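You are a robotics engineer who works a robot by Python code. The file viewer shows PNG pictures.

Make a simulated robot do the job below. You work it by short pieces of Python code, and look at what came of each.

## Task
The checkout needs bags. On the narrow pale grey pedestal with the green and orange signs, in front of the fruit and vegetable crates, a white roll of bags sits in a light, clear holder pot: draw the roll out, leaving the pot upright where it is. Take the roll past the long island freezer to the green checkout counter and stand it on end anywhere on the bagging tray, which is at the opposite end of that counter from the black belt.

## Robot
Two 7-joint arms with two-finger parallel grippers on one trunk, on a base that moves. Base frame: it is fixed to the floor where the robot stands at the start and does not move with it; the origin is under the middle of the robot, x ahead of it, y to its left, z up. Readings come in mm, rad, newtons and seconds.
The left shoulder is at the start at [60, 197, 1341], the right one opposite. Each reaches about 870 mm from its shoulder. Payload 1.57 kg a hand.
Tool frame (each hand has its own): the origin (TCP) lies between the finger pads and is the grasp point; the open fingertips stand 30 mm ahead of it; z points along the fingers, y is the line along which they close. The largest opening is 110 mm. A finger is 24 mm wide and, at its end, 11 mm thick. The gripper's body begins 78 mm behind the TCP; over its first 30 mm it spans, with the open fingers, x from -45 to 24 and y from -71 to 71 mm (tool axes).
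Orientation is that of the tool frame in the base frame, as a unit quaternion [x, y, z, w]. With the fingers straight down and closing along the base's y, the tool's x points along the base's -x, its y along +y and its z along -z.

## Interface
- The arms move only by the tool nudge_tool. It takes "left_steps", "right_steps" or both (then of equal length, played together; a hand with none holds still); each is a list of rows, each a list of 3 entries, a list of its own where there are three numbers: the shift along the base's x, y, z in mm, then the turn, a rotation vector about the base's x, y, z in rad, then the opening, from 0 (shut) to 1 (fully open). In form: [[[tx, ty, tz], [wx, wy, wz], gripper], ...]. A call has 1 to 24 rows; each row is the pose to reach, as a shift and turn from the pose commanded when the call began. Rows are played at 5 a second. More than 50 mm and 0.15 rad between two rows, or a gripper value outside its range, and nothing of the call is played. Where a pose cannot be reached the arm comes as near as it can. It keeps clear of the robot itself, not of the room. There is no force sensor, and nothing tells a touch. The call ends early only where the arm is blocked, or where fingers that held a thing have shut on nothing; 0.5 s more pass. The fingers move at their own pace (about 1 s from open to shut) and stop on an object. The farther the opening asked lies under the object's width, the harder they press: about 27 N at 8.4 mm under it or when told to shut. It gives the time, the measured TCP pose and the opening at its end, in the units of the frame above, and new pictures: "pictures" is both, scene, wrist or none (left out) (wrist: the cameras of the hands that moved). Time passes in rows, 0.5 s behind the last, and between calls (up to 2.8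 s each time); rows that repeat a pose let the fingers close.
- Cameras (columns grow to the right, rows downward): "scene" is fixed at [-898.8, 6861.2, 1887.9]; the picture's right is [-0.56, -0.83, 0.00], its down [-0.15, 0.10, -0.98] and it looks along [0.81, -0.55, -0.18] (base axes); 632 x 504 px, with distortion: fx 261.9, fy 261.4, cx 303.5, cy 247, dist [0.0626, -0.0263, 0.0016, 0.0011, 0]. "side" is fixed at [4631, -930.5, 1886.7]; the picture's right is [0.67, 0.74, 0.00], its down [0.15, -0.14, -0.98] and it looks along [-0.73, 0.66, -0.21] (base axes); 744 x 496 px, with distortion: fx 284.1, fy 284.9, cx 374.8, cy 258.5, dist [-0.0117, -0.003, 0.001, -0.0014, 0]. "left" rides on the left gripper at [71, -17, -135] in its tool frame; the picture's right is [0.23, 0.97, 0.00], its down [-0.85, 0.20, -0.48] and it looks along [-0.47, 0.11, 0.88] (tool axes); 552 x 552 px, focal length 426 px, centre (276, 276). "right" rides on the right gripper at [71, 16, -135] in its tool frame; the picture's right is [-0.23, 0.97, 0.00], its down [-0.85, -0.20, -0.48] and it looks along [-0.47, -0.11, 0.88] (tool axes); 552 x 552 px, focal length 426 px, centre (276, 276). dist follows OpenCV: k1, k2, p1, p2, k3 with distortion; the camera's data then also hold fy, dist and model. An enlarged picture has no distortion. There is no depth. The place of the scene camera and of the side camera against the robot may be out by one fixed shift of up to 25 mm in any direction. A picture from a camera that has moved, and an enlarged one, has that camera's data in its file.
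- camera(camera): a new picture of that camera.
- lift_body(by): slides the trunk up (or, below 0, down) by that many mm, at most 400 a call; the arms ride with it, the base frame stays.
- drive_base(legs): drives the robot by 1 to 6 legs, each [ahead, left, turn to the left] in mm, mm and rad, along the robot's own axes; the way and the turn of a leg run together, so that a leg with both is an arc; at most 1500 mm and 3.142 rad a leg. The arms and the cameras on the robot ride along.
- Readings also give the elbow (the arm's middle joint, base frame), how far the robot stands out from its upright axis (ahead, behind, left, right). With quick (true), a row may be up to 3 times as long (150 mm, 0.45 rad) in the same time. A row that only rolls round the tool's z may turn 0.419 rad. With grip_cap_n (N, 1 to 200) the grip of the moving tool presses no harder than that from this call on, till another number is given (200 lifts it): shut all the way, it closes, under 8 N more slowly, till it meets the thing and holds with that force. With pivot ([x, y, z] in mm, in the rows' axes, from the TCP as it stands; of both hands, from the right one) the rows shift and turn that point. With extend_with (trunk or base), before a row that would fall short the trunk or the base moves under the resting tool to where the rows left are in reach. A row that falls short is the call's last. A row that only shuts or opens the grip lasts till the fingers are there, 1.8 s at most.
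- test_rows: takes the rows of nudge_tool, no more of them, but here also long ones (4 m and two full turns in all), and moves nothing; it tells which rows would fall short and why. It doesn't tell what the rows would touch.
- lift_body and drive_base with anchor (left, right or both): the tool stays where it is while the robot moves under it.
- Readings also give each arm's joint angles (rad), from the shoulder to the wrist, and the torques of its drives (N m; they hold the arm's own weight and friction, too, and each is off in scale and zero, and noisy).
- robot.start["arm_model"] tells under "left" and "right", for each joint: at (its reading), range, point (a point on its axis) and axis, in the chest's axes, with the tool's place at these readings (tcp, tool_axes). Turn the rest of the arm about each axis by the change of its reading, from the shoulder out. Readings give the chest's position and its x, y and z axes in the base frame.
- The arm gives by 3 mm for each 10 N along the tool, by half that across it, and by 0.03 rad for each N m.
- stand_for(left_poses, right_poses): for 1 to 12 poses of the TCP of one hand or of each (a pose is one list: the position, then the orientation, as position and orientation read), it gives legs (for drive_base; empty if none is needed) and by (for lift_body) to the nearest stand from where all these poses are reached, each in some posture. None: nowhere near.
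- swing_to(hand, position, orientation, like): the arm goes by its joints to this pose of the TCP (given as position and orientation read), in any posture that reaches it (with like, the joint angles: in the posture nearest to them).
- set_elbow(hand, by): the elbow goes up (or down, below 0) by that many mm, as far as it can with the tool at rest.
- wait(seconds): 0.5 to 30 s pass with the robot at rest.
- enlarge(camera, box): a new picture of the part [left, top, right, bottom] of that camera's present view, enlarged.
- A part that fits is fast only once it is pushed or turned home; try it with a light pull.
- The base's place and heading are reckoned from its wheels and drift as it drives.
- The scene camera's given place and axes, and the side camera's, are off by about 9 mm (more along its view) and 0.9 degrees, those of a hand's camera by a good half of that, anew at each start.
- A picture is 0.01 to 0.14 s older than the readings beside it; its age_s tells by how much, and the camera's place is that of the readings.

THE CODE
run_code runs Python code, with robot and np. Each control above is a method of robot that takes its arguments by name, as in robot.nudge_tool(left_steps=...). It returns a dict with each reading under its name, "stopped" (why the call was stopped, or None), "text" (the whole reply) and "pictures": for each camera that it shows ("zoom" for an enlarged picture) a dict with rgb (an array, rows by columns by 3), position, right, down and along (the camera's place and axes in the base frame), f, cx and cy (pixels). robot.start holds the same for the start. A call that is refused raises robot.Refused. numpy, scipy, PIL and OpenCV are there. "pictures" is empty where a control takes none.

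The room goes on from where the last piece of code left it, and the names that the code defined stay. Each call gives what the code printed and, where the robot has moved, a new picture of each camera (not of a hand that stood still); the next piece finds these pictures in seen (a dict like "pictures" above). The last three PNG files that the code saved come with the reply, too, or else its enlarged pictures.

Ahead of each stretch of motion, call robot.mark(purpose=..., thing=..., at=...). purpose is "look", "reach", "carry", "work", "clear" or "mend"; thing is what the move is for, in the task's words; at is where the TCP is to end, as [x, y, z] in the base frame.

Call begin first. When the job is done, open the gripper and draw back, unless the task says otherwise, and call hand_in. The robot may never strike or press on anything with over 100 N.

Request:
begin()

```text
The code runs in /workdir/runs/start0.
time: 0.0
left_position: [502.8, 87.1, 1221.4]
left_orientation: [0.0, 1.0, 0.0, -0.001]
left_opening: 110.2
left_joint angles: [-0.229, 0.473, 0.023, 1.665, -0.012, 1.004, 0.253]
left_joint torques: [-0.04, -12.7, -0.24, -5.97, 0.06, 0.11, -0.03]
left_elbow: [227.8, 158.2, 1600.3]
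right_position: [324.3, -312.7, 1239.3]
right_orientation: [0.0, 1.0, 0.0, -0.001]
right_opening: 110.1
right_joint angles: [0.112, -0.04, -0.297, 2.292, -0.016, 0.888, -0.398]
right_joint torques: [-0.94, -9.0, -0.04, -5.9, 0.01, 0.12, 0.02]
right_elbow: [82.5, -210.3, 1655.0]
trunk travel left (down, up): [-836.0, 154.0]
robot x, y, heading: [0.6, 0.3, 0.005]
stands out: [550.0, 289.0, 277.0, 384.0]
chest position: [2.2, -0.5, 1340.5]
chest axes: [[1.0, 0.0, -0.0018], [0.0, 1.0, 0.0007], [0.0018, -0.0007, 1.0]]
at 0 s; pictures: scene, right, left, side
```

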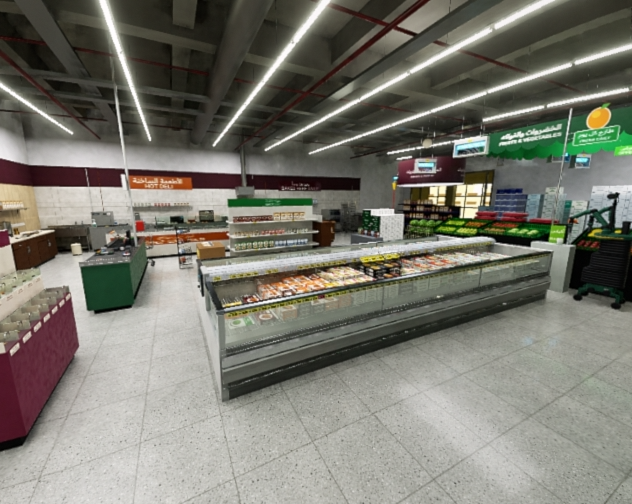

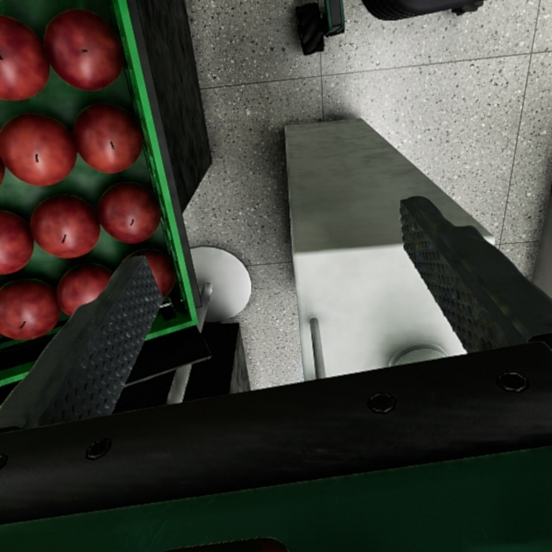

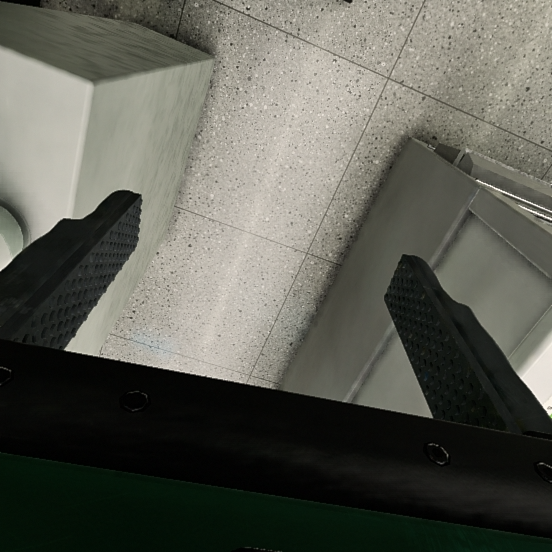

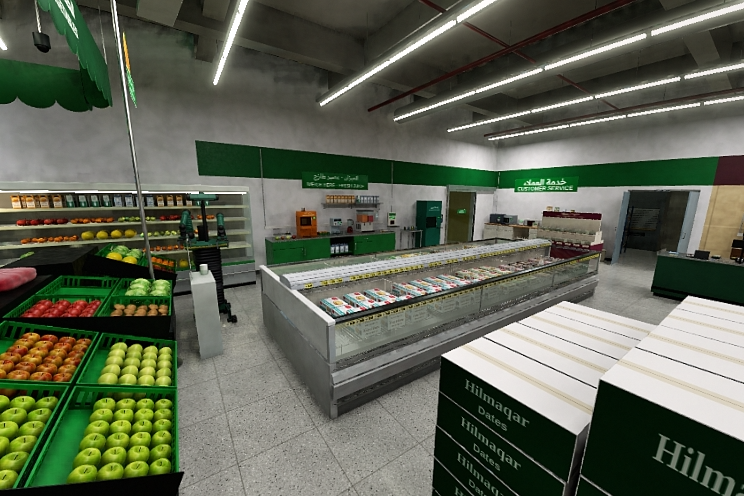

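```python
import json
from PIL import Image
print(robot.start.keys())
print(robot.start["arm_model"])
for k,v in robot.start["pictures"].items():
    print(k,{a:b for a,b in v.items() if a!='rgb'})
z1=robot.enlarge(camera="side",box=[150,170,270,370])
z2=robot.enlarge(camera="scene",box=[520,180,632,320])
z3=robot.enlarge(camera="scene",box=[60,210,180,320])
print(z1['text'])
print({a:b for a,b in z1['pictures']['zoom'].items() if a!='rgb'})
```

```text
dict_keys(['stopped', 'text', 'time', 'left_position', 'left_orientation', 'left_opening', 'left_joint angles', 'left_joint torques', 'left_elbow', 'right_position', 'right_orientation', 'right_opening', 'right_joint angles', 'right_joint torques', 'right_elbow', 'trunk travel left (down, up)', 'robot x, y, heading', 'stands out', 'chest position', 'chest axes', 'pictures', 'arm_model'])
{'left': {'at': [-0.22777, 0.47246, 0.02182, 1.66522, -0.01204, 1.00322, 0.25377], 'range': [[-2.25147, 2.25147], [-0.31416, 2.70526], [-2.56563, 2.56563], [0.03491, 2.56563], [-2.86234, 2.86234], [-2.00713, 2.00713], [-3.00197, 3.00197]], 'point': [[57.8, 198.1, -99.1], [57.6, 198.1, 0.9], [98.8, 188.6, 84.0], [225.4, 158.5, 261.7], [324.9, 133.2, 238.7], [496.9, 88.5, 126.1], [497.1, 88.5, 56.1]], 'axis': [[-0.0018, 0.0007, 1.0], [0.2258, 0.9742, -0.0003], [-0.4417, 0.1021, -0.8913], [0.2448, 0.9695, -0.0102], [-0.8176, 0.2121, 0.5353], [0.251, 0.968, -0.0001], [-0.0026, 0.0008, 1.0]], 'slides': [False, False, False, False, False, False, False], 'tcp': [497.5, 88.4, -116.9], 'tool_axes': [[-1.0, 0.0, -0.0026], [0.0, 1.0, -0.0008], [0.0026, -0.0008, -1.0]]}, 'right': {'at': [0.11153, -0.04067, -0.29618, 2.29092, -0.01484, 0.8889, -0.39811], 'range': [[-2.25147, 2.25147], [-0.31416, 2.70526], [-2.56563, 2.56563], [0.03491, 2.56563], [-2.86234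, 2.86234], [-2.00713, 2.00713], [-3.00197, 3.00197]], 'point': [[57.8, -196.3, -98.8], [57.6, -196.3, 1.2], [53.7, -195.8, 94.3], [77.1, -208.7, 313.0], [168.4, -247.7, 278.4], [319.3, -311.1, 146.2], [319.5, -311.2, 76.2]], 'axis': [[0.0018, -0.0007, -1.0], [0.1113, 0.9938, -0.0005], [-0.0421, 0.0052, 0.9991], [0.3963, 0.918, 0.0119], [0.7172, -0.3015, -0.6283], [0.3878, 0.9218, 0.0004], [0.0025, -0.0007, -1.0]], 'slides': [False, False, False, False, False, False, False], 'tcp': [319.9, -311.3, -96.8], 'tool_axes': [[-1.0, 0.0001, -0.0025], [0.0001, 1.0, -0.0007], [0.0025, -0.0007, -1.0]]}}
scene {'position': array([-898.8, 6861.2, 1887.9]), 'right': array([-0.5626, -0.8267,  0.    ]), 'down': array([-0.1457,  0.0992, -0.9843]), 'along': array([ 0.8138, -0.5538, -0.1763]), 'f': 261.9, 'cx': 303.5, 'cy': 247.0, 'fy': 261.4, 'dist': array([ 0.0626, -0.0263,  0.0016,  0.0011,  0.    ]), 'model': 'radial', 'age_s': 0.113}
right {'position': array([ 253.1, -297.6, 1375.6]), 'right': array([2.274e-01, 9.738e-01, 1.000e-04]), 'down': array([ 0.8555, -0.1999,  0.4777]), 'along': array([ 0.4653, -0.1085, -0.8785]), 'f': 426.3, 'cx': 276.0, 'cy': 276.0, 'age_s': 0.088}
left {'position': array([ 431.4,   69.2, 1356.1]), 'right': array([-0.2269,  0.9739,  0.002 ]), 'down': array([0.8555, 0.1983, 0.4783]), 'along': array([ 0.4654,  0.1102, -0.8782]), 'f': 426.3, 'cx': 276.0, 'cy': 276.0, 'age_s': 0.116}
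side {'position': array([4631. , -930.5, 1886.7]), 'right': array([0.671 , 0.7415, 0.    ]), 'down': array([ 0.155 , -0.1402, -0.9779]), 'along': array([-0.7251,  0.6561, -0.209 ]), 'f': 284.1, 'cx': 374.8, 'cy': 258.5, 'fy': 284.9, 'dist': array([-0.0117, -0.003 ,  0.001 , -0.0014,  0.    ]), 'model': 'radial', 'age_s': 0.106}
2.49 times; it has an f, cx and cy of its own
{'position': array([4631. , -930.5, 1886.7]), 'right': array([0.671 , 0.7415, 0.    ]), 'down': array([ 0.155 , -0.1402, -0.9779]), 'along': array([-0.7251,  0.6561, -0.209 ]), 'f': 706.9, 'cx': 784.0, 'cy': 221.9, 'age_s': 0.106}
at 0 s; pictures: 002_zoom.png, 003_zoom.png, 004_zoom.png
```

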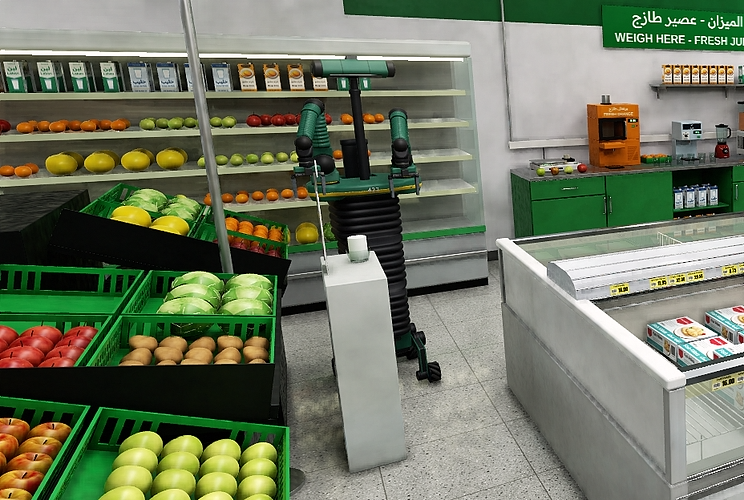

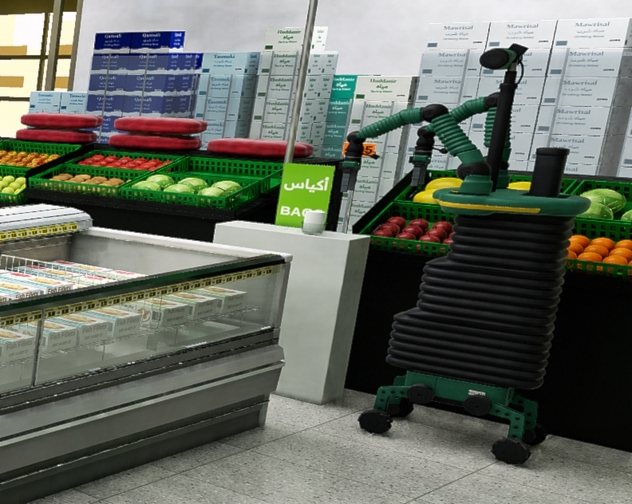

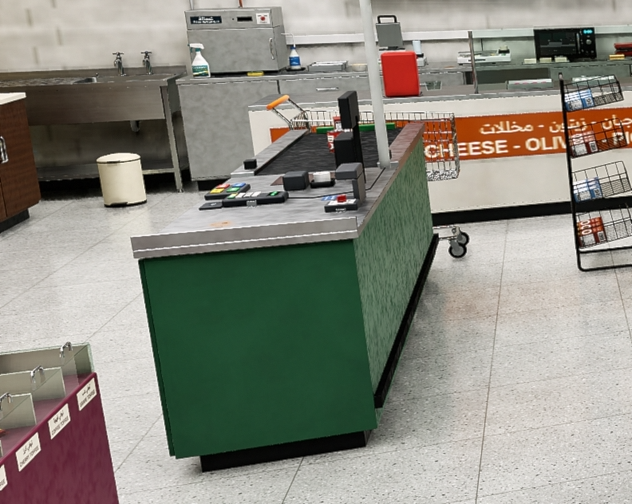

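```python
Z={}
def zoom(name,cam,box):
    r=robot.enlarge(camera=cam,box=box); p=r['pictures']['zoom']; Z[name]=p
    print(name,r['text'],p['rgb'].shape,p['f'],p['cx'],p['cy'])
    return p
zoom('s_roll','side',[192,258,216,282])
zoom('c_roll','scene',[549,228,573,252])
zoom('s_cnt','side',[640,225,744,320])
Z['s1']=z1['pictures']['zoom'];Z['c1']=z2['pictures']['zoom'];Z['c2']=z3['pictures']['zoom']
```

```text
s_roll 14.46 times; it has an f, cx and cy of its own (500, 744, 3) 4109.2 2847.0 85.2
c_roll 15.20 times; it has an f, cx and cy of its own (504, 632, 3) 3981.1 -3454.4 359.9
s_cnt 5.09 times; it has an f, cx and cy of its own (500, 744, 3) 1446.4 -1291.3 179.2
at 0 s; pictures: 005_zoom.png, 006_zoom.png, 007_zoom.png
```

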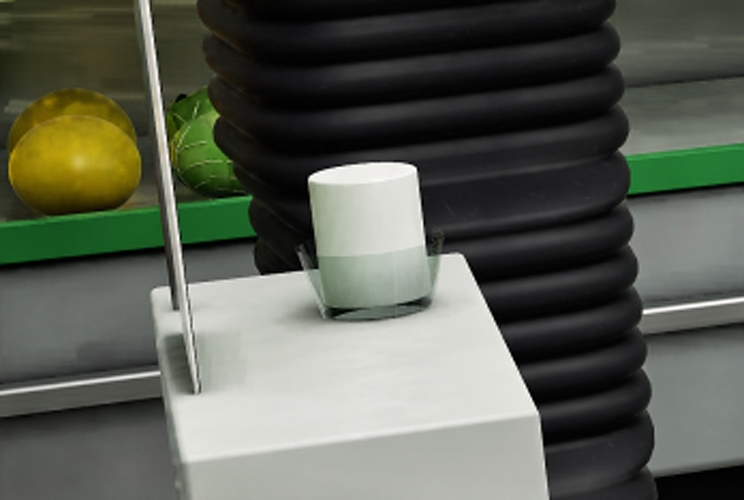

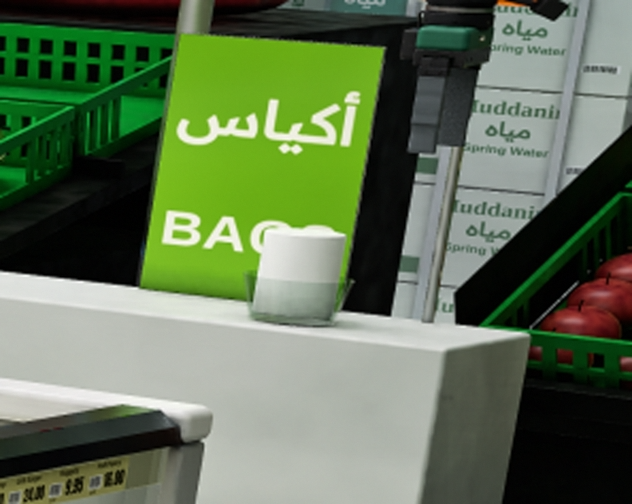

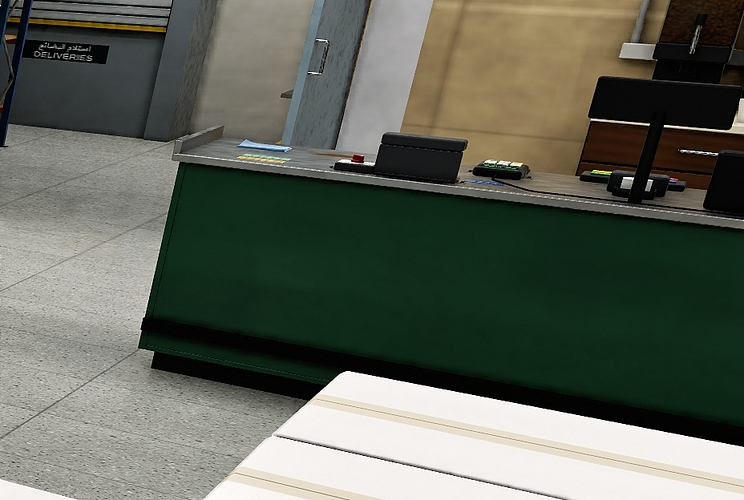

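```python
import cv2
from scipy.spatial.transform import Rotation as Rot
np.set_printoptions(precision=3,suppress=True,linewidth=160)
P0=robot.start['pictures']
def ray(p,u,v):
    fy=p.get('fy',p['f'])
    if p.get('dist') is not None:
        K=np.array([[p['f'],0,p['cx']],[0,fy,p['cy']],[0,0,1.]])
        x,y=cv2.undistortPoints(np.array([[[u,v]]],float),K,np.array(p['dist']))[0,0]
    else:
        x,y=(u-p['cx'])/p['f'],(v-p['cy'])/fy
    d=np.array(p['along'])+x*np.array(p['right'])+y*np.array(p['down'])
    return np.array(p['position'],float),d/np.linalg.norm(d)
def onz(p,u,v,z=0):
    o,d=ray(p,u,v); return o+d*(z-o[2])/d[2]
def tri(*rs):
    A=np.zeros((3,3));b=np.zeros(3)
    for o,d in rs:
        M=np.eye(3)-np.outer(d,d);A+=M;b+=M@o
    x=np.linalg.solve(A,b)
    return x,[round(float(np.linalg.norm(np.cross(x-o,d))),1) for o,d in rs]
def proj(p,X):
    X=np.atleast_2d(np.array(X,float))-p['position']
    c=np.stack([X@p['right'],X@p['down'],X@p['along']],1)
    fy=p.get('fy',p['f'])
    K=np.array([[p['f'],0,p['cx']],[0,fy,p['cy']],[0,0,1.]])
    d=np.array(p['dist']) if p.get('dist') is not None else np.zeros(5)
    return cv2.projectPoints(c,np.zeros(3),np.zeros(3),K,d)[0][:,0]
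print('roll top',tri(ray(Z['s_roll'],362,173),ray(Z['c_roll'],305,232)))
print('pot bottom',tri(ray(Z['s_roll'],378,310),ray(Z['c_roll'],291,320)))
print('ped near-left top corner',tri(ray(Z['s_roll'],462,254),ray(Z['c_roll'],444,350)), tri(ray(P0['left'],93,82),ray(P0['right'],495,240)))
print('ped near-right top corner',tri(ray(Z['s_roll'],151,290),ray(Z['c_roll'],530,334)))
print('ped base near-left',onz(P0['left'],214,57),onz(P0['right'],360,119),onz(Z['c1'],324,405))
print('ped base near-right',onz(P0['right'],284,125),onz(Z['c1'],344,398))
print('ped base far',onz(Z['s1'],350,473),onz(Z['s1'],407,459))
print('freezer',onz(P0['left'],412,137),onz(Z['c1'],265,425),onz(P0['scene'],222,402),onz(P0['side'],333,419),onz(P0['side'],594,297),onz(P0['side'],265,337))
print('counter base',onz(Z['c2'],202,472),onz(Z['c2'],366,447),onz(Z['s_cnt'],151,367))
print('counter top corner',tri(ray(Z['c2'],357,236),ray(Z['s_cnt'],173,160)))
print('counter top corner lip',tri(ray(Z['c2'],356,218),ray(Z['s_cnt'],175,140)),tri(ray(Z['c2'],131,237),ray(Z['s_cnt'],222,126)))
```

```text
roll top (array([ 626.039, -208.625, 1097.085]), [26.7, 26.7])
pot bottom (array([ 627.263, -211.275,  976.893]), [28.4, 28.4])
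ped near-left top corner (array([ 453.838, -107.077,  973.919]), [26.2, 26.2]) (array([504.226, -92.312, 916.422]), [3.6, 3.6])
ped near-right top corner (array([ 420.59 , -344.158,  976.068]), [26.5, 26.5])
ped base near-left [502.462 -91.612   0.   ] [507.552 -92.773   0.   ] [ 504.404 -482.858    0.   ]
ped base near-right [ 471.762 -323.096    0.   ] [ 474.643 -739.258    0.   ]
ped base far [ 961.79  -418.247    0.   ] [1008.767 -179.949    0.   ]
freezer [581.071 536.63    0.   ] [588.619 202.475   0.   ] [1380.664 6242.369    0.   ] [2805.883  229.354    0.   ] [3636.36  5778.455    0.   ] [917.836 373.654   0.   ]
counter base [4555.386 7368.989    0.   ] [4487.389 6859.211    0.   ] [4429.527 6803.942    0.   ]
counter top corner (array([4372.604, 6806.145,  832.447]), [22.5, 22.5])
counter top corner lip (array([4365.603, 6803.522,  905.355]), [18.7, 18.7]) (array([4466.634, 7457.01 ,  897.934]), [21.3, 21.3])
at 0 s; pictures: none, as the robot has not moved
```

```python
zoom('r_ped','right',[270,200,510,400])
zoom('l_ped','left',[0,40,240,280])
zoom('s_rob','side',[178,195,238,290])
```

```text
r_ped 2.30 times; it has an f, cx and cy of its own (552, 552, 3) 980.5 13.8 220.8
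l_ped 2.30 times; it has an f, cx and cy of its own (552, 552, 3) 980.5 634.8 542.8
s_rob 5.25 times; it has an f, cx and cy of its own (500, 744, 3) 1492.2 1250.4 335.3
at 0 s; pictures: 008_zoom.png, 009_zoom.png, 010_zoom.png
```

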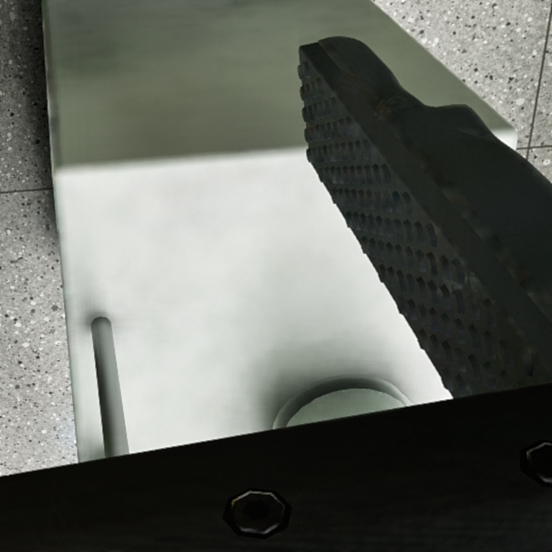

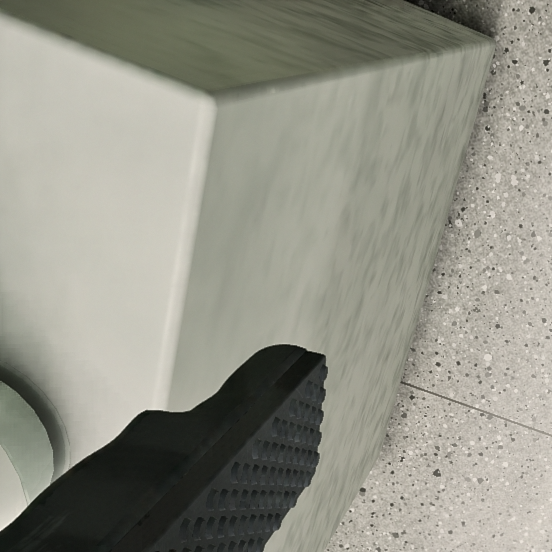

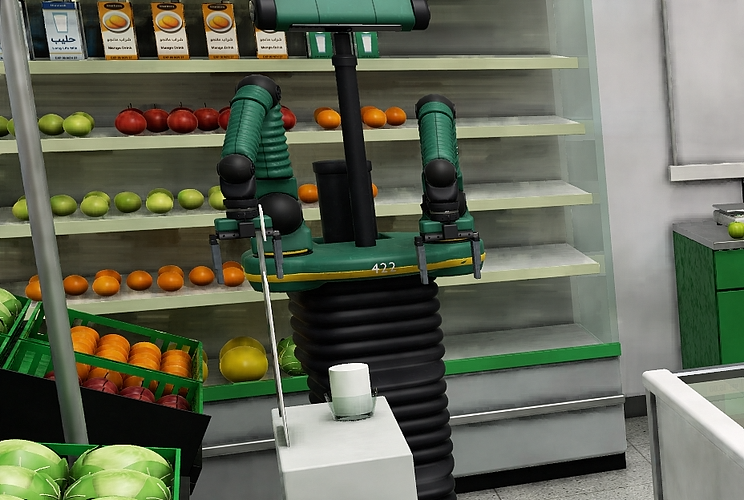

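```python
zoom('c_rob','scene',[545,208,595,252])
zoom('s_grip','side',[180,216,232,252])
zoom('c_ped','scene',[525,232,590,300])
```

```text
c_rob 11.84 times; it has an f, cx and cy of its own (504, 632, 3) 3101.7 -2723.4 450.5
s_grip 13.83 times; it has an f, cx and cy of its own (500, 744, 3) 3927.8 2712.1 590.9
c_ped 7.65 times; it has an f, cx and cy of its own (504, 632, 3) 2003.2 -1556.2 113.6
at 0 s; pictures: 011_zoom.png, 012_zoom.png, 013_zoom.png
```

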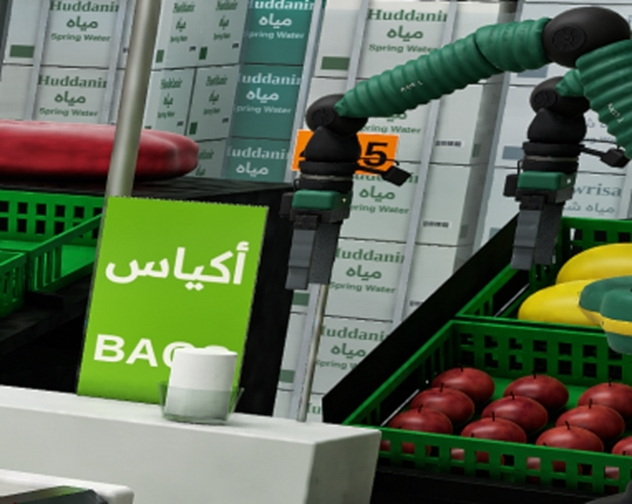

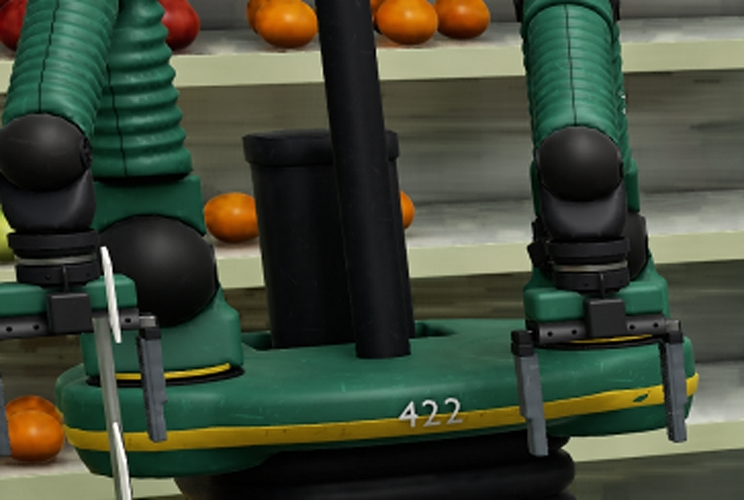

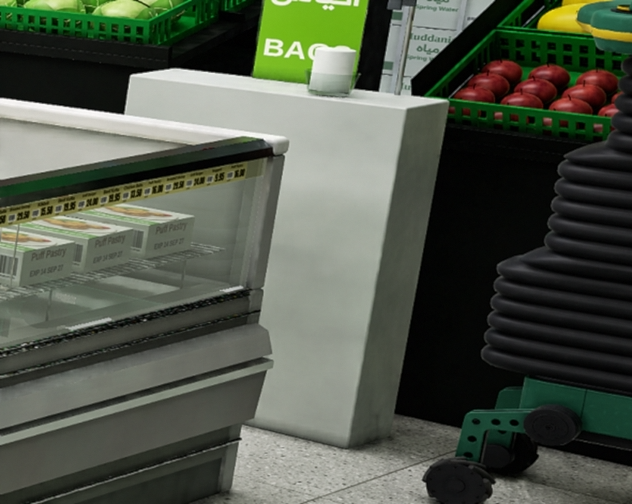

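```python
from scipy.optimize import least_squares
for k in P0: Z[k]=P0[k]
camof=lambda n: n if n in('scene','side','left','right') else {'s':'side','c':'scene','l':'left','r':'right'}[n[0]]
cams=['scene','side','left','right']
def corr(p,w,t):
    R=Rot.from_rotvec(w).as_matrix(); q=dict(p)
    for a in('right','down','along'): q[a]=R@np.array(p[a])
    q['position']=np.array(p['position'])+t
    return q
known={'L-':[502.8,26.5,1191.4],'L+':[502.8,147.7,1191.4],'R+':[324.3,-252.1,1209.3],'R-':[324.3,-373.3,1209.3]}
obs=[('L-','s_grip',539,455),('L+','s_grip',678,441),('R+','s_grip',158,440),('R-','s_rob',220,283),
('L+','c_rob',296,289),('L-','c_rob',319,283),('R+','c_rob',521,269),('R-','c_rob',543,264),
('NLt','l_ped',213,95),('NLt','r_ped',517,133),('NLt','s_roll',462,254),('NLt','c_roll',444,350),
('NRt','r_ped',55,170),('NRt','s_roll',151,290),('NRt','c_roll',530,334),
('NLb','l_ped',493,41),('NLb','right',360,119),('NLb','c_ped',349,449),
('NRb','right',284,125),('NRb','c_ped',393,433),
('FLt','s_roll',537,411),('FLt','c_ped',130,75),('FRt','s_roll',185,463),('FRt','c_ped',175,68),
('FLb','s1',407,459),('FRb','s1',350,473),
('roll','s_roll',362,173),('roll','c_roll',305,232),
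('k1','c2',356,218),('k1','s_cnt',175,140),('k2','c2',131,237),('k2','s_cnt',222,126),
('kb','c2',366,447),('kb','s_cnt',151,367)]
def pts(x):
    d={k:np.array(v) for k,v in known.items()}
    H=x[0]
    for i,n in enumerate(['NL','NR','FL','FR']):
        d[n+'t']=np.r_[x[1+2*i:3+2*i],H]; d[n+'b']=np.r_[x[1+2*i:3+2*i],0]
    d['roll']=x[9:12];d['k1']=x[12:15];d['k2']=x[15:18];d['kb']=np.r_[x[18:20],0]
    return d
x0=np.r_[916,504,-92,472,-323,1200,-200,1170,-430,650,-210,1040,4365,6803,905,4466,7457,900,4450,6830,np.zeros(24),np.zeros(3)]
def res(x):
    d=pts(x);c=x[20:44].reshape(4,6);s=x[44:47];r=[]
    for n,im,u,v in obs:
        i=cams.index(camof(im)); q=corr(Z[im],c[i,:3],c[i,3:]+(s if i<2 else 0))
        r+=list((proj(q,d[n])[0]-[u,v])/2.0)
    for i in range(4):
        r+=list(c[i,:3]/(0.011 if i<2 else 0.006))+list(c[i,3:]/(7 if i<2 else 3.5))
    r+=list(s/12)
    return np.array(r)
sol=least_squares(res,x0,x_scale=np.r_[np.ones(20)*10,np.tile([.01]*3+[10]*3,4),10,10,10])
x=sol.x;print(pts(x));C=x[20:44].reshape(4,6).copy();C[:2,3:]+=x[44:47];print(C)
for o,r in zip(obs,sol.fun[:2*len(obs)].reshape(-1,2)*2):print(o,r)
def Q(n):
    i=cams.index(camof(n)); return corr(Z[n],C[i,:3],C[i,3:])
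```

```text
{'L-': array([ 502.8,   26.5, 1191.4]), 'L+': array([ 502.8,  147.7, 1191.4]), 'R+': array([ 324.3, -252.1, 1209.3]), 'R-': array([ 324.3, -373.3, 1209.3]), 'NLt': array([500.662, -92.651, 916.28 ]), 'NLb': array([500.662, -92.651,   0.   ]), 'NRt': array([ 468.181, -326.456,  916.28 ]), 'NRb': array([ 468.181, -326.456,    0.   ]), 'FLt': array([1087.431, -171.149,  916.28 ]), 'FLb': array([1087.431, -171.149,    0.   ]), 'FRt': array([1058.223, -405.45 ,  916.28 ]), 'FRb': array([1058.223, -405.45 ,    0.   ]), 'roll': array([ 674.764, -194.794, 1039.169]), 'k1': array([4380.268, 6867.481,  911.739]), 'k2': array([4483.389, 7524.934,  909.81 ]), 'kb': array([4454.533, 6931.474,    0.   ])}
[[  0.01   -0.001   0.008  -7.087   7.367 -12.361]
 [  0.006  -0.008  -0.002  -5.097   2.793 -11.727]
 [ -0.001   0.003   0.      1.242  -0.997   0.798]
 [ -0.001   0.002   0.002  -2.901   0.53    0.656]]
('L-', 's_grip', 539, 455) [ 0.471 -1.666]
('L+', 's_grip', 678, 441) [-1.23 -1.56]
('R+', 's_grip', 158, 440) [0.073 1.612]
('R-', 's_rob', 220, 283) [1.588 1.083]
('L+', 'c_rob', 296, 289) [ 0.555 -0.699]
('L-', 'c_rob', 319, 283) [ 0.122 -0.666]
('R+', 'c_rob', 521, 269) [1.31  0.013]
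('R-', 'c_rob', 543, 264) [-1.366 -0.622]
('NLt', 'l_ped', 213, 95) [-0.251  0.377]
('NLt', 'r_ped', 517, 133) [ 0.684 -0.355]
('NLt', 's_roll', 462, 254) [-1.159  0.059]
('NLt', 'c_roll', 444, 350) [ 0.333 -0.578]
('NRt', 'r_ped', 55, 170) [-0.604 -0.137]
('NRt', 's_roll', 151, 290) [0.848 0.142]
('NRt', 'c_roll', 530, 334) [ 0.986 -0.014]
('NLb', 'l_ped', 493, 41) [ 0.25  -0.632]
('NLb', 'right', 360, 119) [ 0.104 -0.259]
('NLb', 'c_ped', 349, 449) [-2.019  0.941]
('NRb', 'right', 284, 125) [-0.802  0.932]
('NRb', 'c_ped', 393, 433) [-2.665  3.017]
('FLt', 's_roll', 537, 411) [0.327 1.577]
('FLt', 'c_ped', 130, 75) [1.14 0.43]
('FRt', 's_roll', 185, 463) [-0.35  -1.113]
('FRt', 'c_ped', 175, 68) [-0.789  0.786]
('FLb', 's1', 407, 459) [ 0.108 -0.369]
('FRb', 's1', 350, 473) [0.798 0.873]
('roll', 's_roll', 362, 173) [0.084 0.297]
('roll', 'c_roll', 305, 232) [ 0.126 -0.45 ]
('k1', 'c2', 356, 218) [0.007 0.034]
('k1', 's_cnt', 175, 140) [ 0.008 -0.033]
('k2', 'c2', 131, 237) [0.151 0.76 ]
('k2', 's_cnt', 222, 126) [ 0.185 -0.863]
('kb', 'c2', 366, 447) [-0.167  0.398]
('kb', 's_cnt', 151, 367) [-0.143  1.282]
at 0 s; pictures: none, as the robot has not moved
```

```python
rc=x[9:12].copy()
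def lat(n,u,v,c=rc):
    o,d=ray(Q(n),u,v); dh=d[:2]/np.linalg.norm(d[:2]); t=((c[:2]-o[:2])@dh)/np.linalg.norm(d[:2]); X=o+t*d
    return round(float(dh[0]*(X-c)[1]-dh[1]*(X-c)[0]),1),round(float(X[2]),1)
print('roll top edges',lat('s_roll',308,178),lat('s_roll',417,168),lat('c_roll',264,231),lat('c_roll',347,235))
print('roll low edges',lat('s_roll',326,300),lat('s_roll',431,290),lat('c_roll',252,305),lat('c_roll',333,312))
print('pot rim',lat('s_roll',296,247),lat('s_roll',444,232),lat('c_roll',245,273),lat('c_roll',355,281))
print('pot bottom',lat('s_roll',324,315),lat('s_roll',432,304),lat('c_roll',249,318),lat('c_roll',334,323))
print('green sign near-bottom',onz(Q('c_roll'),346,311,916), 'far bottom',tri(ray(Q('c_roll'),139,289),ray(Q('s_roll'),197,393)))
print('pole base',tri(ray(Q('c_roll'),428,322),ray(Q('s_roll'),176,309),ray(Q('r_ped'),101,323)))
print('green top far',tri(ray(Q('c_rob'),106,196),ray(Q('s_grip'),121,445))) 
print('green top near',tri(ray(Q('c_rob'),268,206),ray(Q('s_grip'),115,424))) 
print('orange top near',tri(ray(Q('c_rob'),398,135),ray(Q('s_grip'),104,247)))
print('orange bottom far',tri(ray(Q('c_rob'),292,170),ray(Q('s_grip'),119,342)))
print('freezer',onz(Q('left'),412,137),onz(Q('c_ped'),230,491),onz(Q('scene'),222,402),onz(Q('side'),333,419),onz(Q('side'),594,297),onz(Q('side'),265,337))
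print('freezer top corner',tri(ray(Q('c_ped'),286,140),ray(Q('s_rob'),645,373)))
# floor maps
def topdown(n,z=0,xr=(-2500,7500),yr=(-2000,9000),s=10):
    xs=np.arange(xr[0],xr[1],s);ys=np.arange(yr[1],yr[0],-s);X,Y=np.meshgrid(xs,ys)
    Pn=np.stack([X.ravel(),Y.ravel(),np.full(X.size,z)],1).astype(float);q=Q(n) if isinstance(n,str) else n
    D=Pn-q['position'];c=np.stack([D@q['right'],D@q['down'],D@q['along']],1)
    ok=c[:,2]>20;a=c[:,0]/c[:,2];b=c[:,1]/c[:,2];r2=a*a+b*b;ok&=r2<2.8
    if q.get('dist') is not None:
        k1,k2,p1,p2,k3=q['dist'];g=1+k1*r2+k2*r2*r2
        a,b=a*g+2*p1*a*b+p2*(r2+2*a*a),b*g+p1*(r2+2*b*b)+2*p2*a*b
    u=a*q['f']+q['cx'];v=b*q.get('fy',q['f'])+q['cy'];u[~ok]=-9;v[~ok]=-9
    return cv2.remap(np.ascontiguousarray(q['rgb']),u.reshape(X.shape).astype('f'),v.reshape(X.shape).astype('f'),cv2.INTER_LINEAR)
def grid(im,xr=(-2500,7500),yr=(-2000,9000),s=10,g=1000):
    im=im.copy()
    for X in range(int(np.ceil(xr[0]/g)*g),xr[1],g):
        u=int((X-xr[0])/s);cv2.line(im,(u,0),(u,im.shape[0]),(255,255,0),1);cv2.putText(im,str(X),(u+2,12),0,.4,(255,0,0),1)
    for Y in range(int(np.ceil(yr[0]/g)*g),yr[1],g):
        v=int((yr[1]-Y)/s);cv2.line(im,(0,v),(im.shape[1],v),(255,255,0),1);cv2.putText(im,str(Y),(2,v-2),0,.4,(255,0,0),1)
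    return im
Image.fromarray(grid(topdown('scene'))).save('m1.png');Image.fromarray(grid(topdown('side'))).save('m2.png')
```

```text
roll top edges (39.8, 1039.9) (-40.3, 1039.3) (40.2, 1036.0) (-40.3, 1038.6)
roll low edges (37.7, 932.4) (-40.0, 930.9) (40.2, 935.7) (-39.1, 935.1)
pot rim (54.6, 981.4) (-54.6, 980.8) (52.1, 977.9) (-55.2, 978.5)
pot bottom (40.5, 919.5) (-39.5, 918.4) (41.1, 917.9) (-41.8, 920.5)
green sign near-bottom [ 660.098 -370.055  916.   ] far bottom (array([ 875.218, -364.18 ,  919.881]), [1.8, 1.8])
pole base (array([ 566.769, -322.788,  918.955]), [1.0, 2.7, 2.5])
green top far (array([ 875.824, -363.543, 1285.732]), [9.1, 9.1])
green top near (array([ 657.199, -334.367, 1279.231]), [0.4, 0.4])
orange top near (array([ 505.669, -302.424, 1413.214]), [1.8, 1.8])
orange bottom far (array([ 631.258, -319.599, 1344.838]), [1.6, 1.6])
freezer [577.864 534.152   0.   ] [574.874 526.571   0.   ] [1359.753 6293.229    0.   ] [2837.751  235.052    0.   ] [3651.663 5865.03     0.   ] [997.723 372.115   0.   ]
freezer top corner (array([575.982, 525.089, 894.559]), [0.3, 0.3])
at 0 s; pictures: m1.png, m2.png
```

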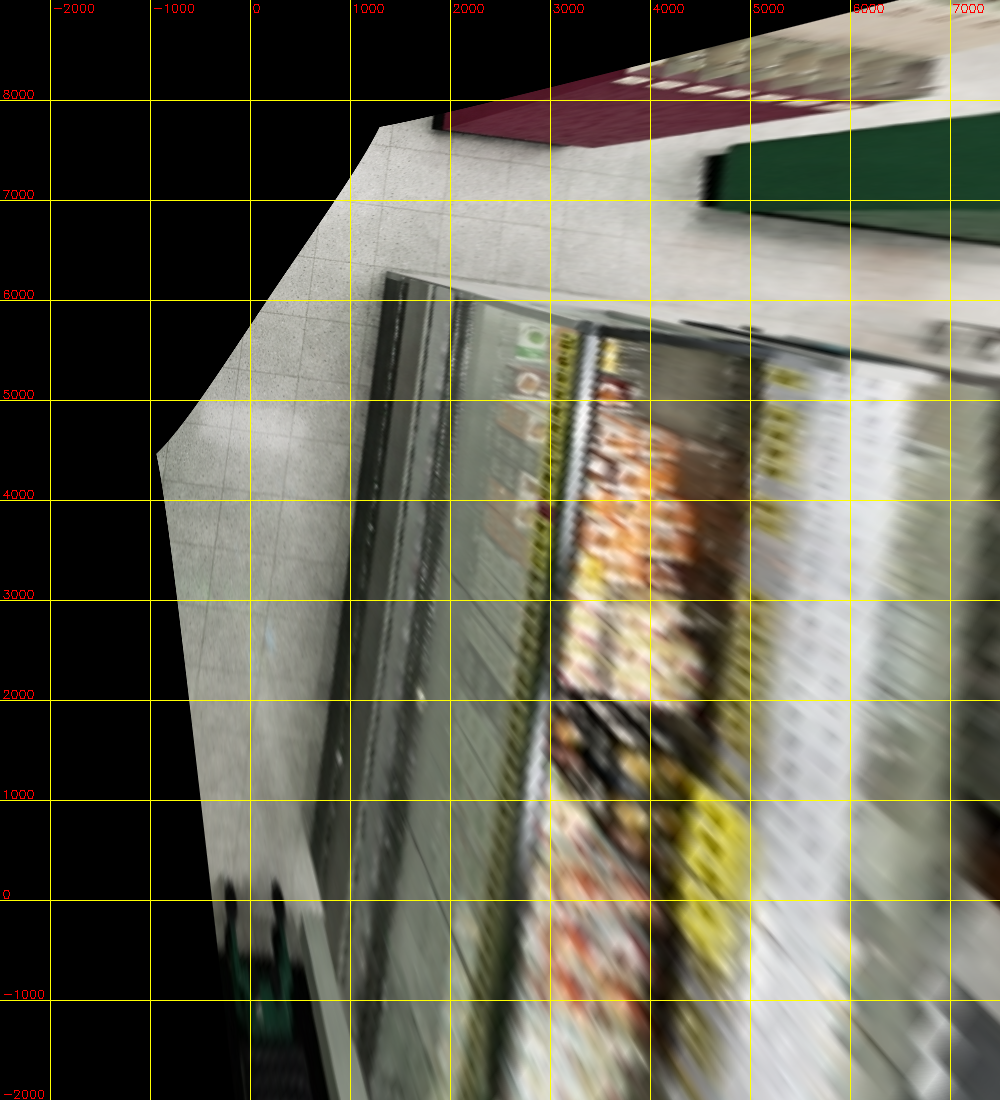

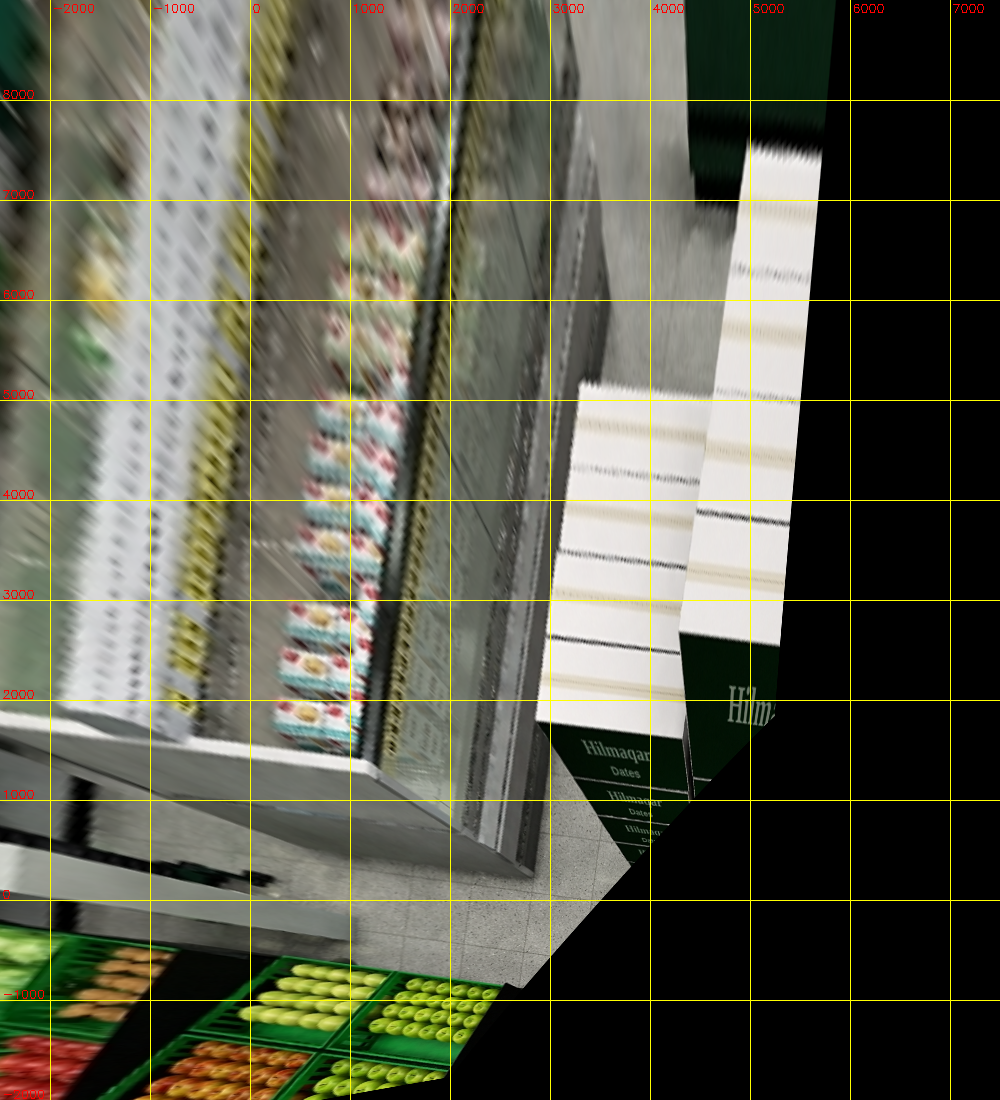

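```python
zoom('c_tray','scene',[76,246,136,272])
zoom('s_tray','side',[652,243,712,268])
zoom('c_aisle','scene',[0,240,250,460])
```

```text
c_tray 11.13 times; it has an f, cx and cy of its own (504, 632, 3) 2915.2 2461.5 123.5
s_tray 11.46 times; it has an f, cx and cy of its own (500, 744, 3) 3255.9 -3237.3 290.2
c_aisle 2.35 times; it has an f, cx and cy of its own (504, 632, 3) 614.3 725.3 17.1
at 0 s; pictures: 014_zoom.png, 015_zoom.png, 016_zoom.png
```

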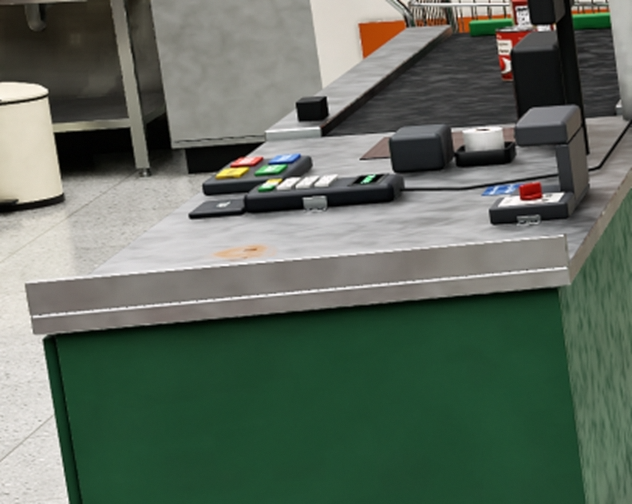

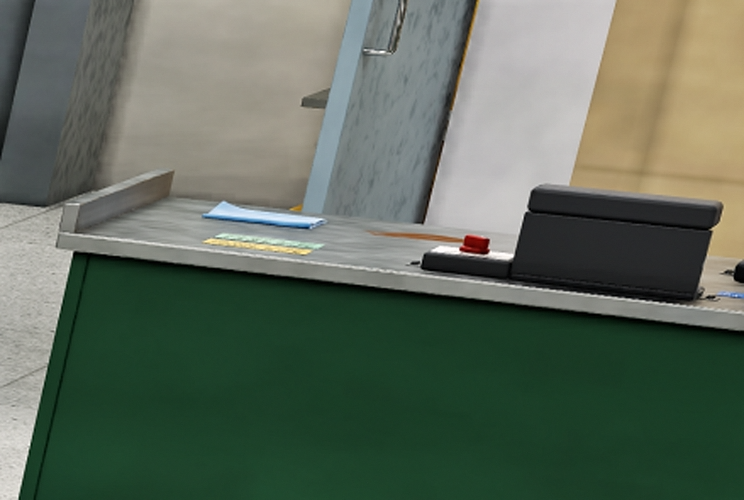

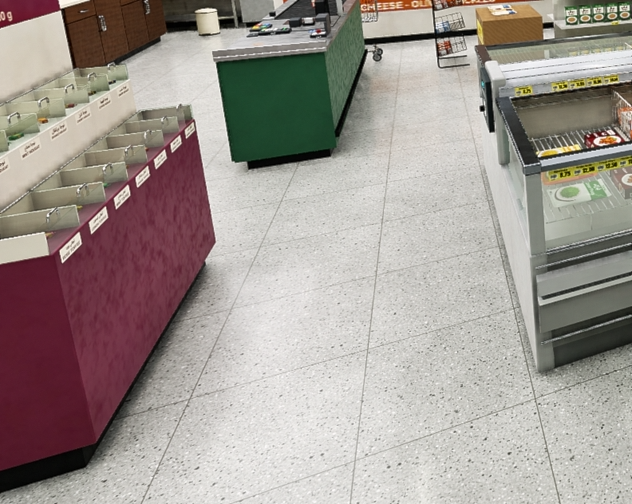

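```python
print('lip top R',tri(ray(Q('c_tray'),566,235),ray(Q('s_tray'),64,205)))
print('lip top L',tri(ray(Q('c_tray'),26,284),ray(Q('s_tray'),163,170)))
print('surface R',tri(ray(Q('c_tray'),568,268),ray(Q('s_tray'),59,232)))
print('red button',tri(ray(Q('c_tray'),530,184),ray(Q('s_tray'),477,237)))
print('stain',tri(ray(Q('c_tray'),243,251),ray(Q('s_tray'),420,237)))
print('maroon',onz(Q('c_aisle'),88,466),onz(Q('c_aisle'),207,265),onz(Q('c_aisle'),96,444,100),onz(Q('c_aisle'),215,242,100))
for nm,uv in dict(cl1=(203,217),cl2=(318,227),cl3=(328,219),cl4=(222,204),st1=(203,242),st2=(306,254),st3=(325,245),st4=(220,234),box=(421,268),stain1=(370,233),stain2=(462,240)).items(): print(nm,onz(Q('s_tray'),*uv,865))
xr=(4200,5600);yr=(6600,7700)
Image.fromarray(grid(topdown('s_tray',865,xr,yr,2),xr,yr,2,200)).save('m1.png')
def quat(zdir,ydir):
    z=np.array(zdir,float);z/=np.linalg.norm(z);y=np.array(ydir,float);y-=z*(y@z);y/=np.linalg.norm(y)
    return Rot.from_matrix(np.stack([np.cross(y,z),y,z],1))
print(robot.stand_for(left_poses=[[675,-195,1020,0,1,0,0],[675,-195,1130,0,1,0,0]])['text'])
print(robot.stand_for(right_poses=[[675,-195,1020,0,1,0,0],[675,-195,1130,0,1,0,0]])['text'])
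```

```text
lip top R (array([4383.258, 6865.941,  910.998]), [4.4, 4.4])
lip top L (array([4476.871, 7524.248,  909.215]), [3.4, 3.4])
surface R (array([4384.058, 6869.2  ,  861.562]), [1.8, 1.8])
red button (array([4849.05 , 6906.754,  920.612]), [2.8, 2.8])
stain (array([4797.574, 7294.052,  865.802]), [5.0, 5.0])
maroon [1807.125 7702.918    0.   ] [3131.749 7525.438    0.   ] [1763.665 7660.345  100.   ] [3173.307 7483.715  100.   ]
cl1 [4542.184 7231.604  865.   ]
cl2 [4678.484 7255.395  865.   ]
cl3 [4688.603 7381.293  865.   ]
cl4 [4559.217 7444.547  865.   ]
st1 [4552.332 6897.173  865.   ]
st2 [4670.203 6883.368  865.   ]
st3 [4689.653 7024.131  865.   ]
st4 [4568.455 7024.665  865.   ]
box [4797.058 6861.095  865.   ]
stain1 [4738.948 7245.721  865.   ]
stain2 [4843.592 7277.734  865.   ]
legs: [[150.0, -225.0, 0.0]]
by: 0.0
legs: [[150.0, 0.0, 0.0]]
by: 0.0
at 0 s; pictures: scene, side, m1.png
```

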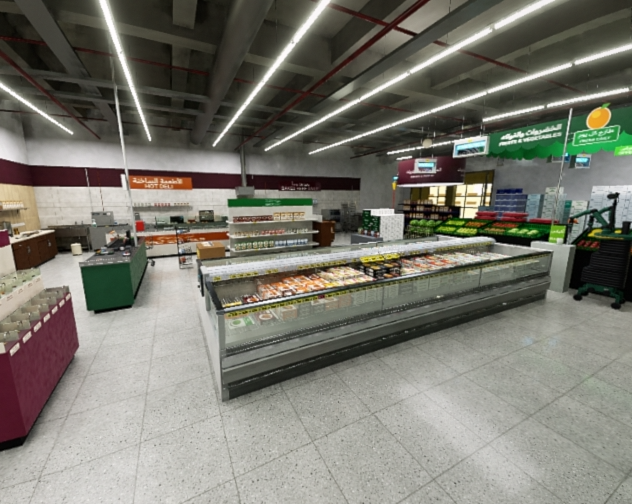

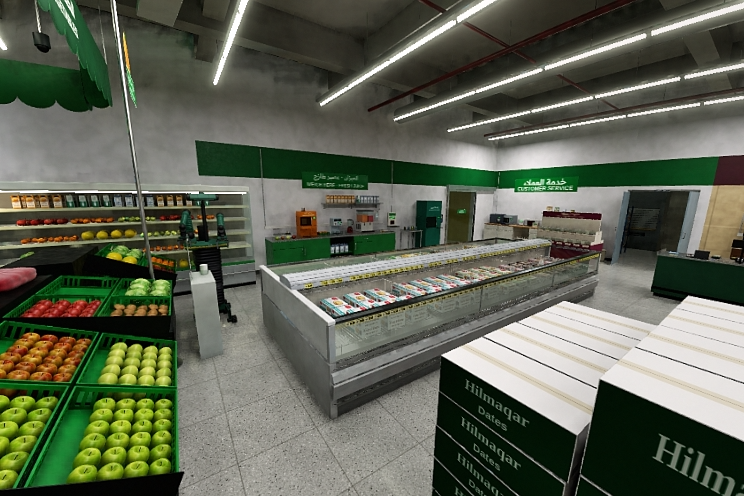

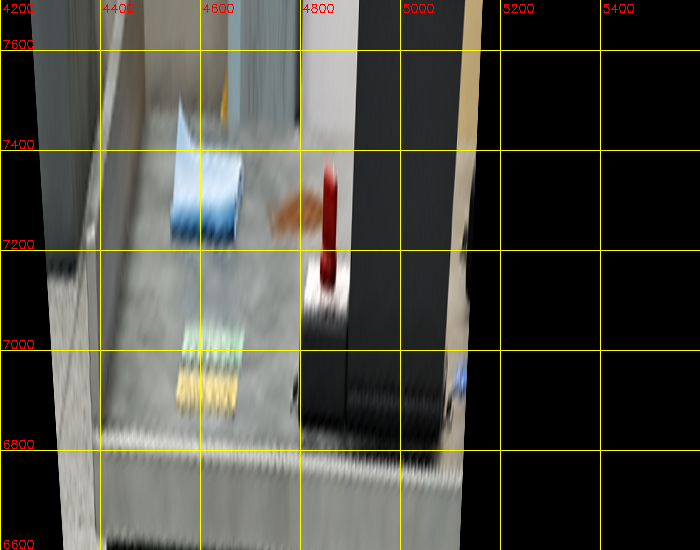

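```python
S=dict(robot.start)
def upd(r,show=True):
    global S
    S={**S,**r}
    if show:
        print('stopped:',r.get('stopped'))
        for k in('time','left_position','left_orientation','left_opening','left_joint angles','left_joint torques','right_position','robot x, y, heading','stands out','chest position'):
            if k in r: print(k,r[k])
    return r
def pose(h='left'): return np.array(S[h+'_position'],float),Rot.from_quat(S[h+'_orientation'])
def rows_to(p1,R1,g,n=None,h='left',vmax=40,wmax=.12,via=None):
    p0,R0=pose(h);d=np.array(p1,float)-p0;w=(R1*R0.inv()).as_rotvec() if R1 is not None else np.zeros(3)
    if n is None: n=int(max(2,np.ceil(1.5*max(np.linalg.norm(d)/vmax,np.linalg.norm(w)/wmax))))
    out=[]
    for i in range(1,n+1):
        t=i/n;s=3*t*t-2*t**3
        dd=d*s if via is None else 2*s*(1-s)*(np.array(via)-p0)+s*s*d
        out.append([dd.tolist(),(w*s).tolist(),g])
    return out
def ori(az,pitch):
    a,p=np.radians([az,pitch]);z=[np.cos(a)*np.cos(p),np.sin(a)*np.cos(p),-np.sin(p)]
    return quat(z,[-np.sin(a),np.cos(a),0])
Rg=ori(-35,48);zg=Rg.apply([0,0,1]);G=np.array([675,-195,1018.])
pre=G-115*zg;print(pre,Rg.as_quat())
rw=rows_to(pre,Rg,1.0);print(len(rw))
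p0,R0=pose();w=(Rg*R0.inv()).as_rotvec().tolist()
print(robot.test_rows(left_steps=rw+[[(G-p0).tolist(),w,1],[(G+[0,0,100]-p0).tolist(),w,1]])['text'])
```

```text
[ 611.966 -150.863 1103.462] [ 0.281  0.89  -0.108  0.342]
12
every row is in reach
at 0 s; pictures: scene, side
```

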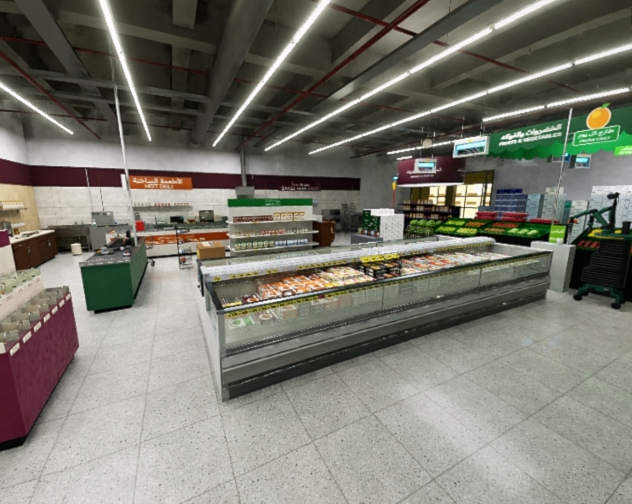

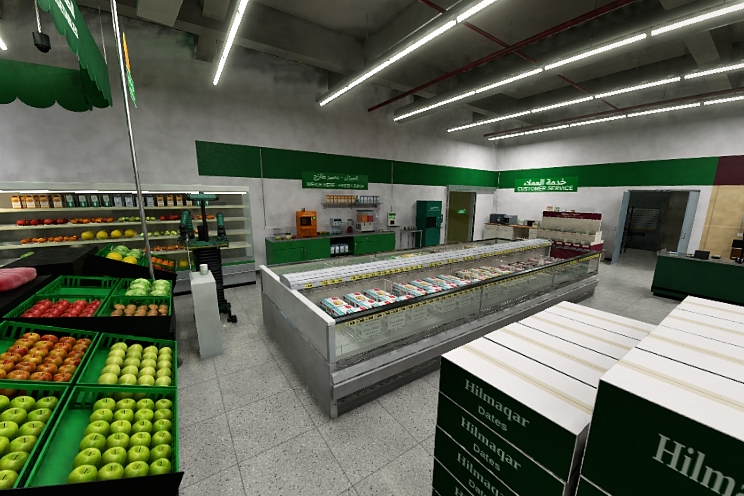

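```python
robot.mark(purpose="reach",thing="white roll of bags",at=G.tolist())
r=upd(robot.nudge_tool(left_steps=rw,pictures="wrist"))
Z['l_pre']=r['pictures']['left']
def circ(c,rad,z,n=48):
    a=np.linspace(0,2*np.pi,n);return np.stack([c[0]+rad*np.cos(a),c[1]+rad*np.sin(a),np.full(n,z)],1)
def overlay(q,curves,fn,k=2):
    im=cv2.resize(np.ascontiguousarray(q['rgb']),None,fx=k,fy=k,interpolation=cv2.INTER_CUBIC)
    for cu in curves:
        for u,v in proj(q,cu): cv2.circle(im,(int(u*k),int(v*k)),1,(255,0,0),-1)
    Image.fromarray(im).save(fn)
overlay(Z['l_pre'],[circ(rc,40,1039),circ(rc,54.5,980),circ(rc,41,917)],'o.png')
```

```text
stopped: None
time 3.3
left_position [609.8, -151.1, 1101.4]
left_orientation [0.28, 0.89, -0.11, 0.342]
left_opening 110.2
left_joint angles [-0.478, 0.909, 0.094, 1.569, 0.035, -0.066, -0.138]
left_joint torques [0.34, -16.49, 0.67, -5.79, -0.01, -0.79, -0.04]
right_position [324.5, -312.9, 1239.1]
robot x, y, heading [0.6, 0.3, 0.005]
stands out [672.0, 290.0, 286.0, 384.0]
chest position [3.0, -1.8, 1340.6]
at 3 s; pictures: scene, left, side, o.png
```

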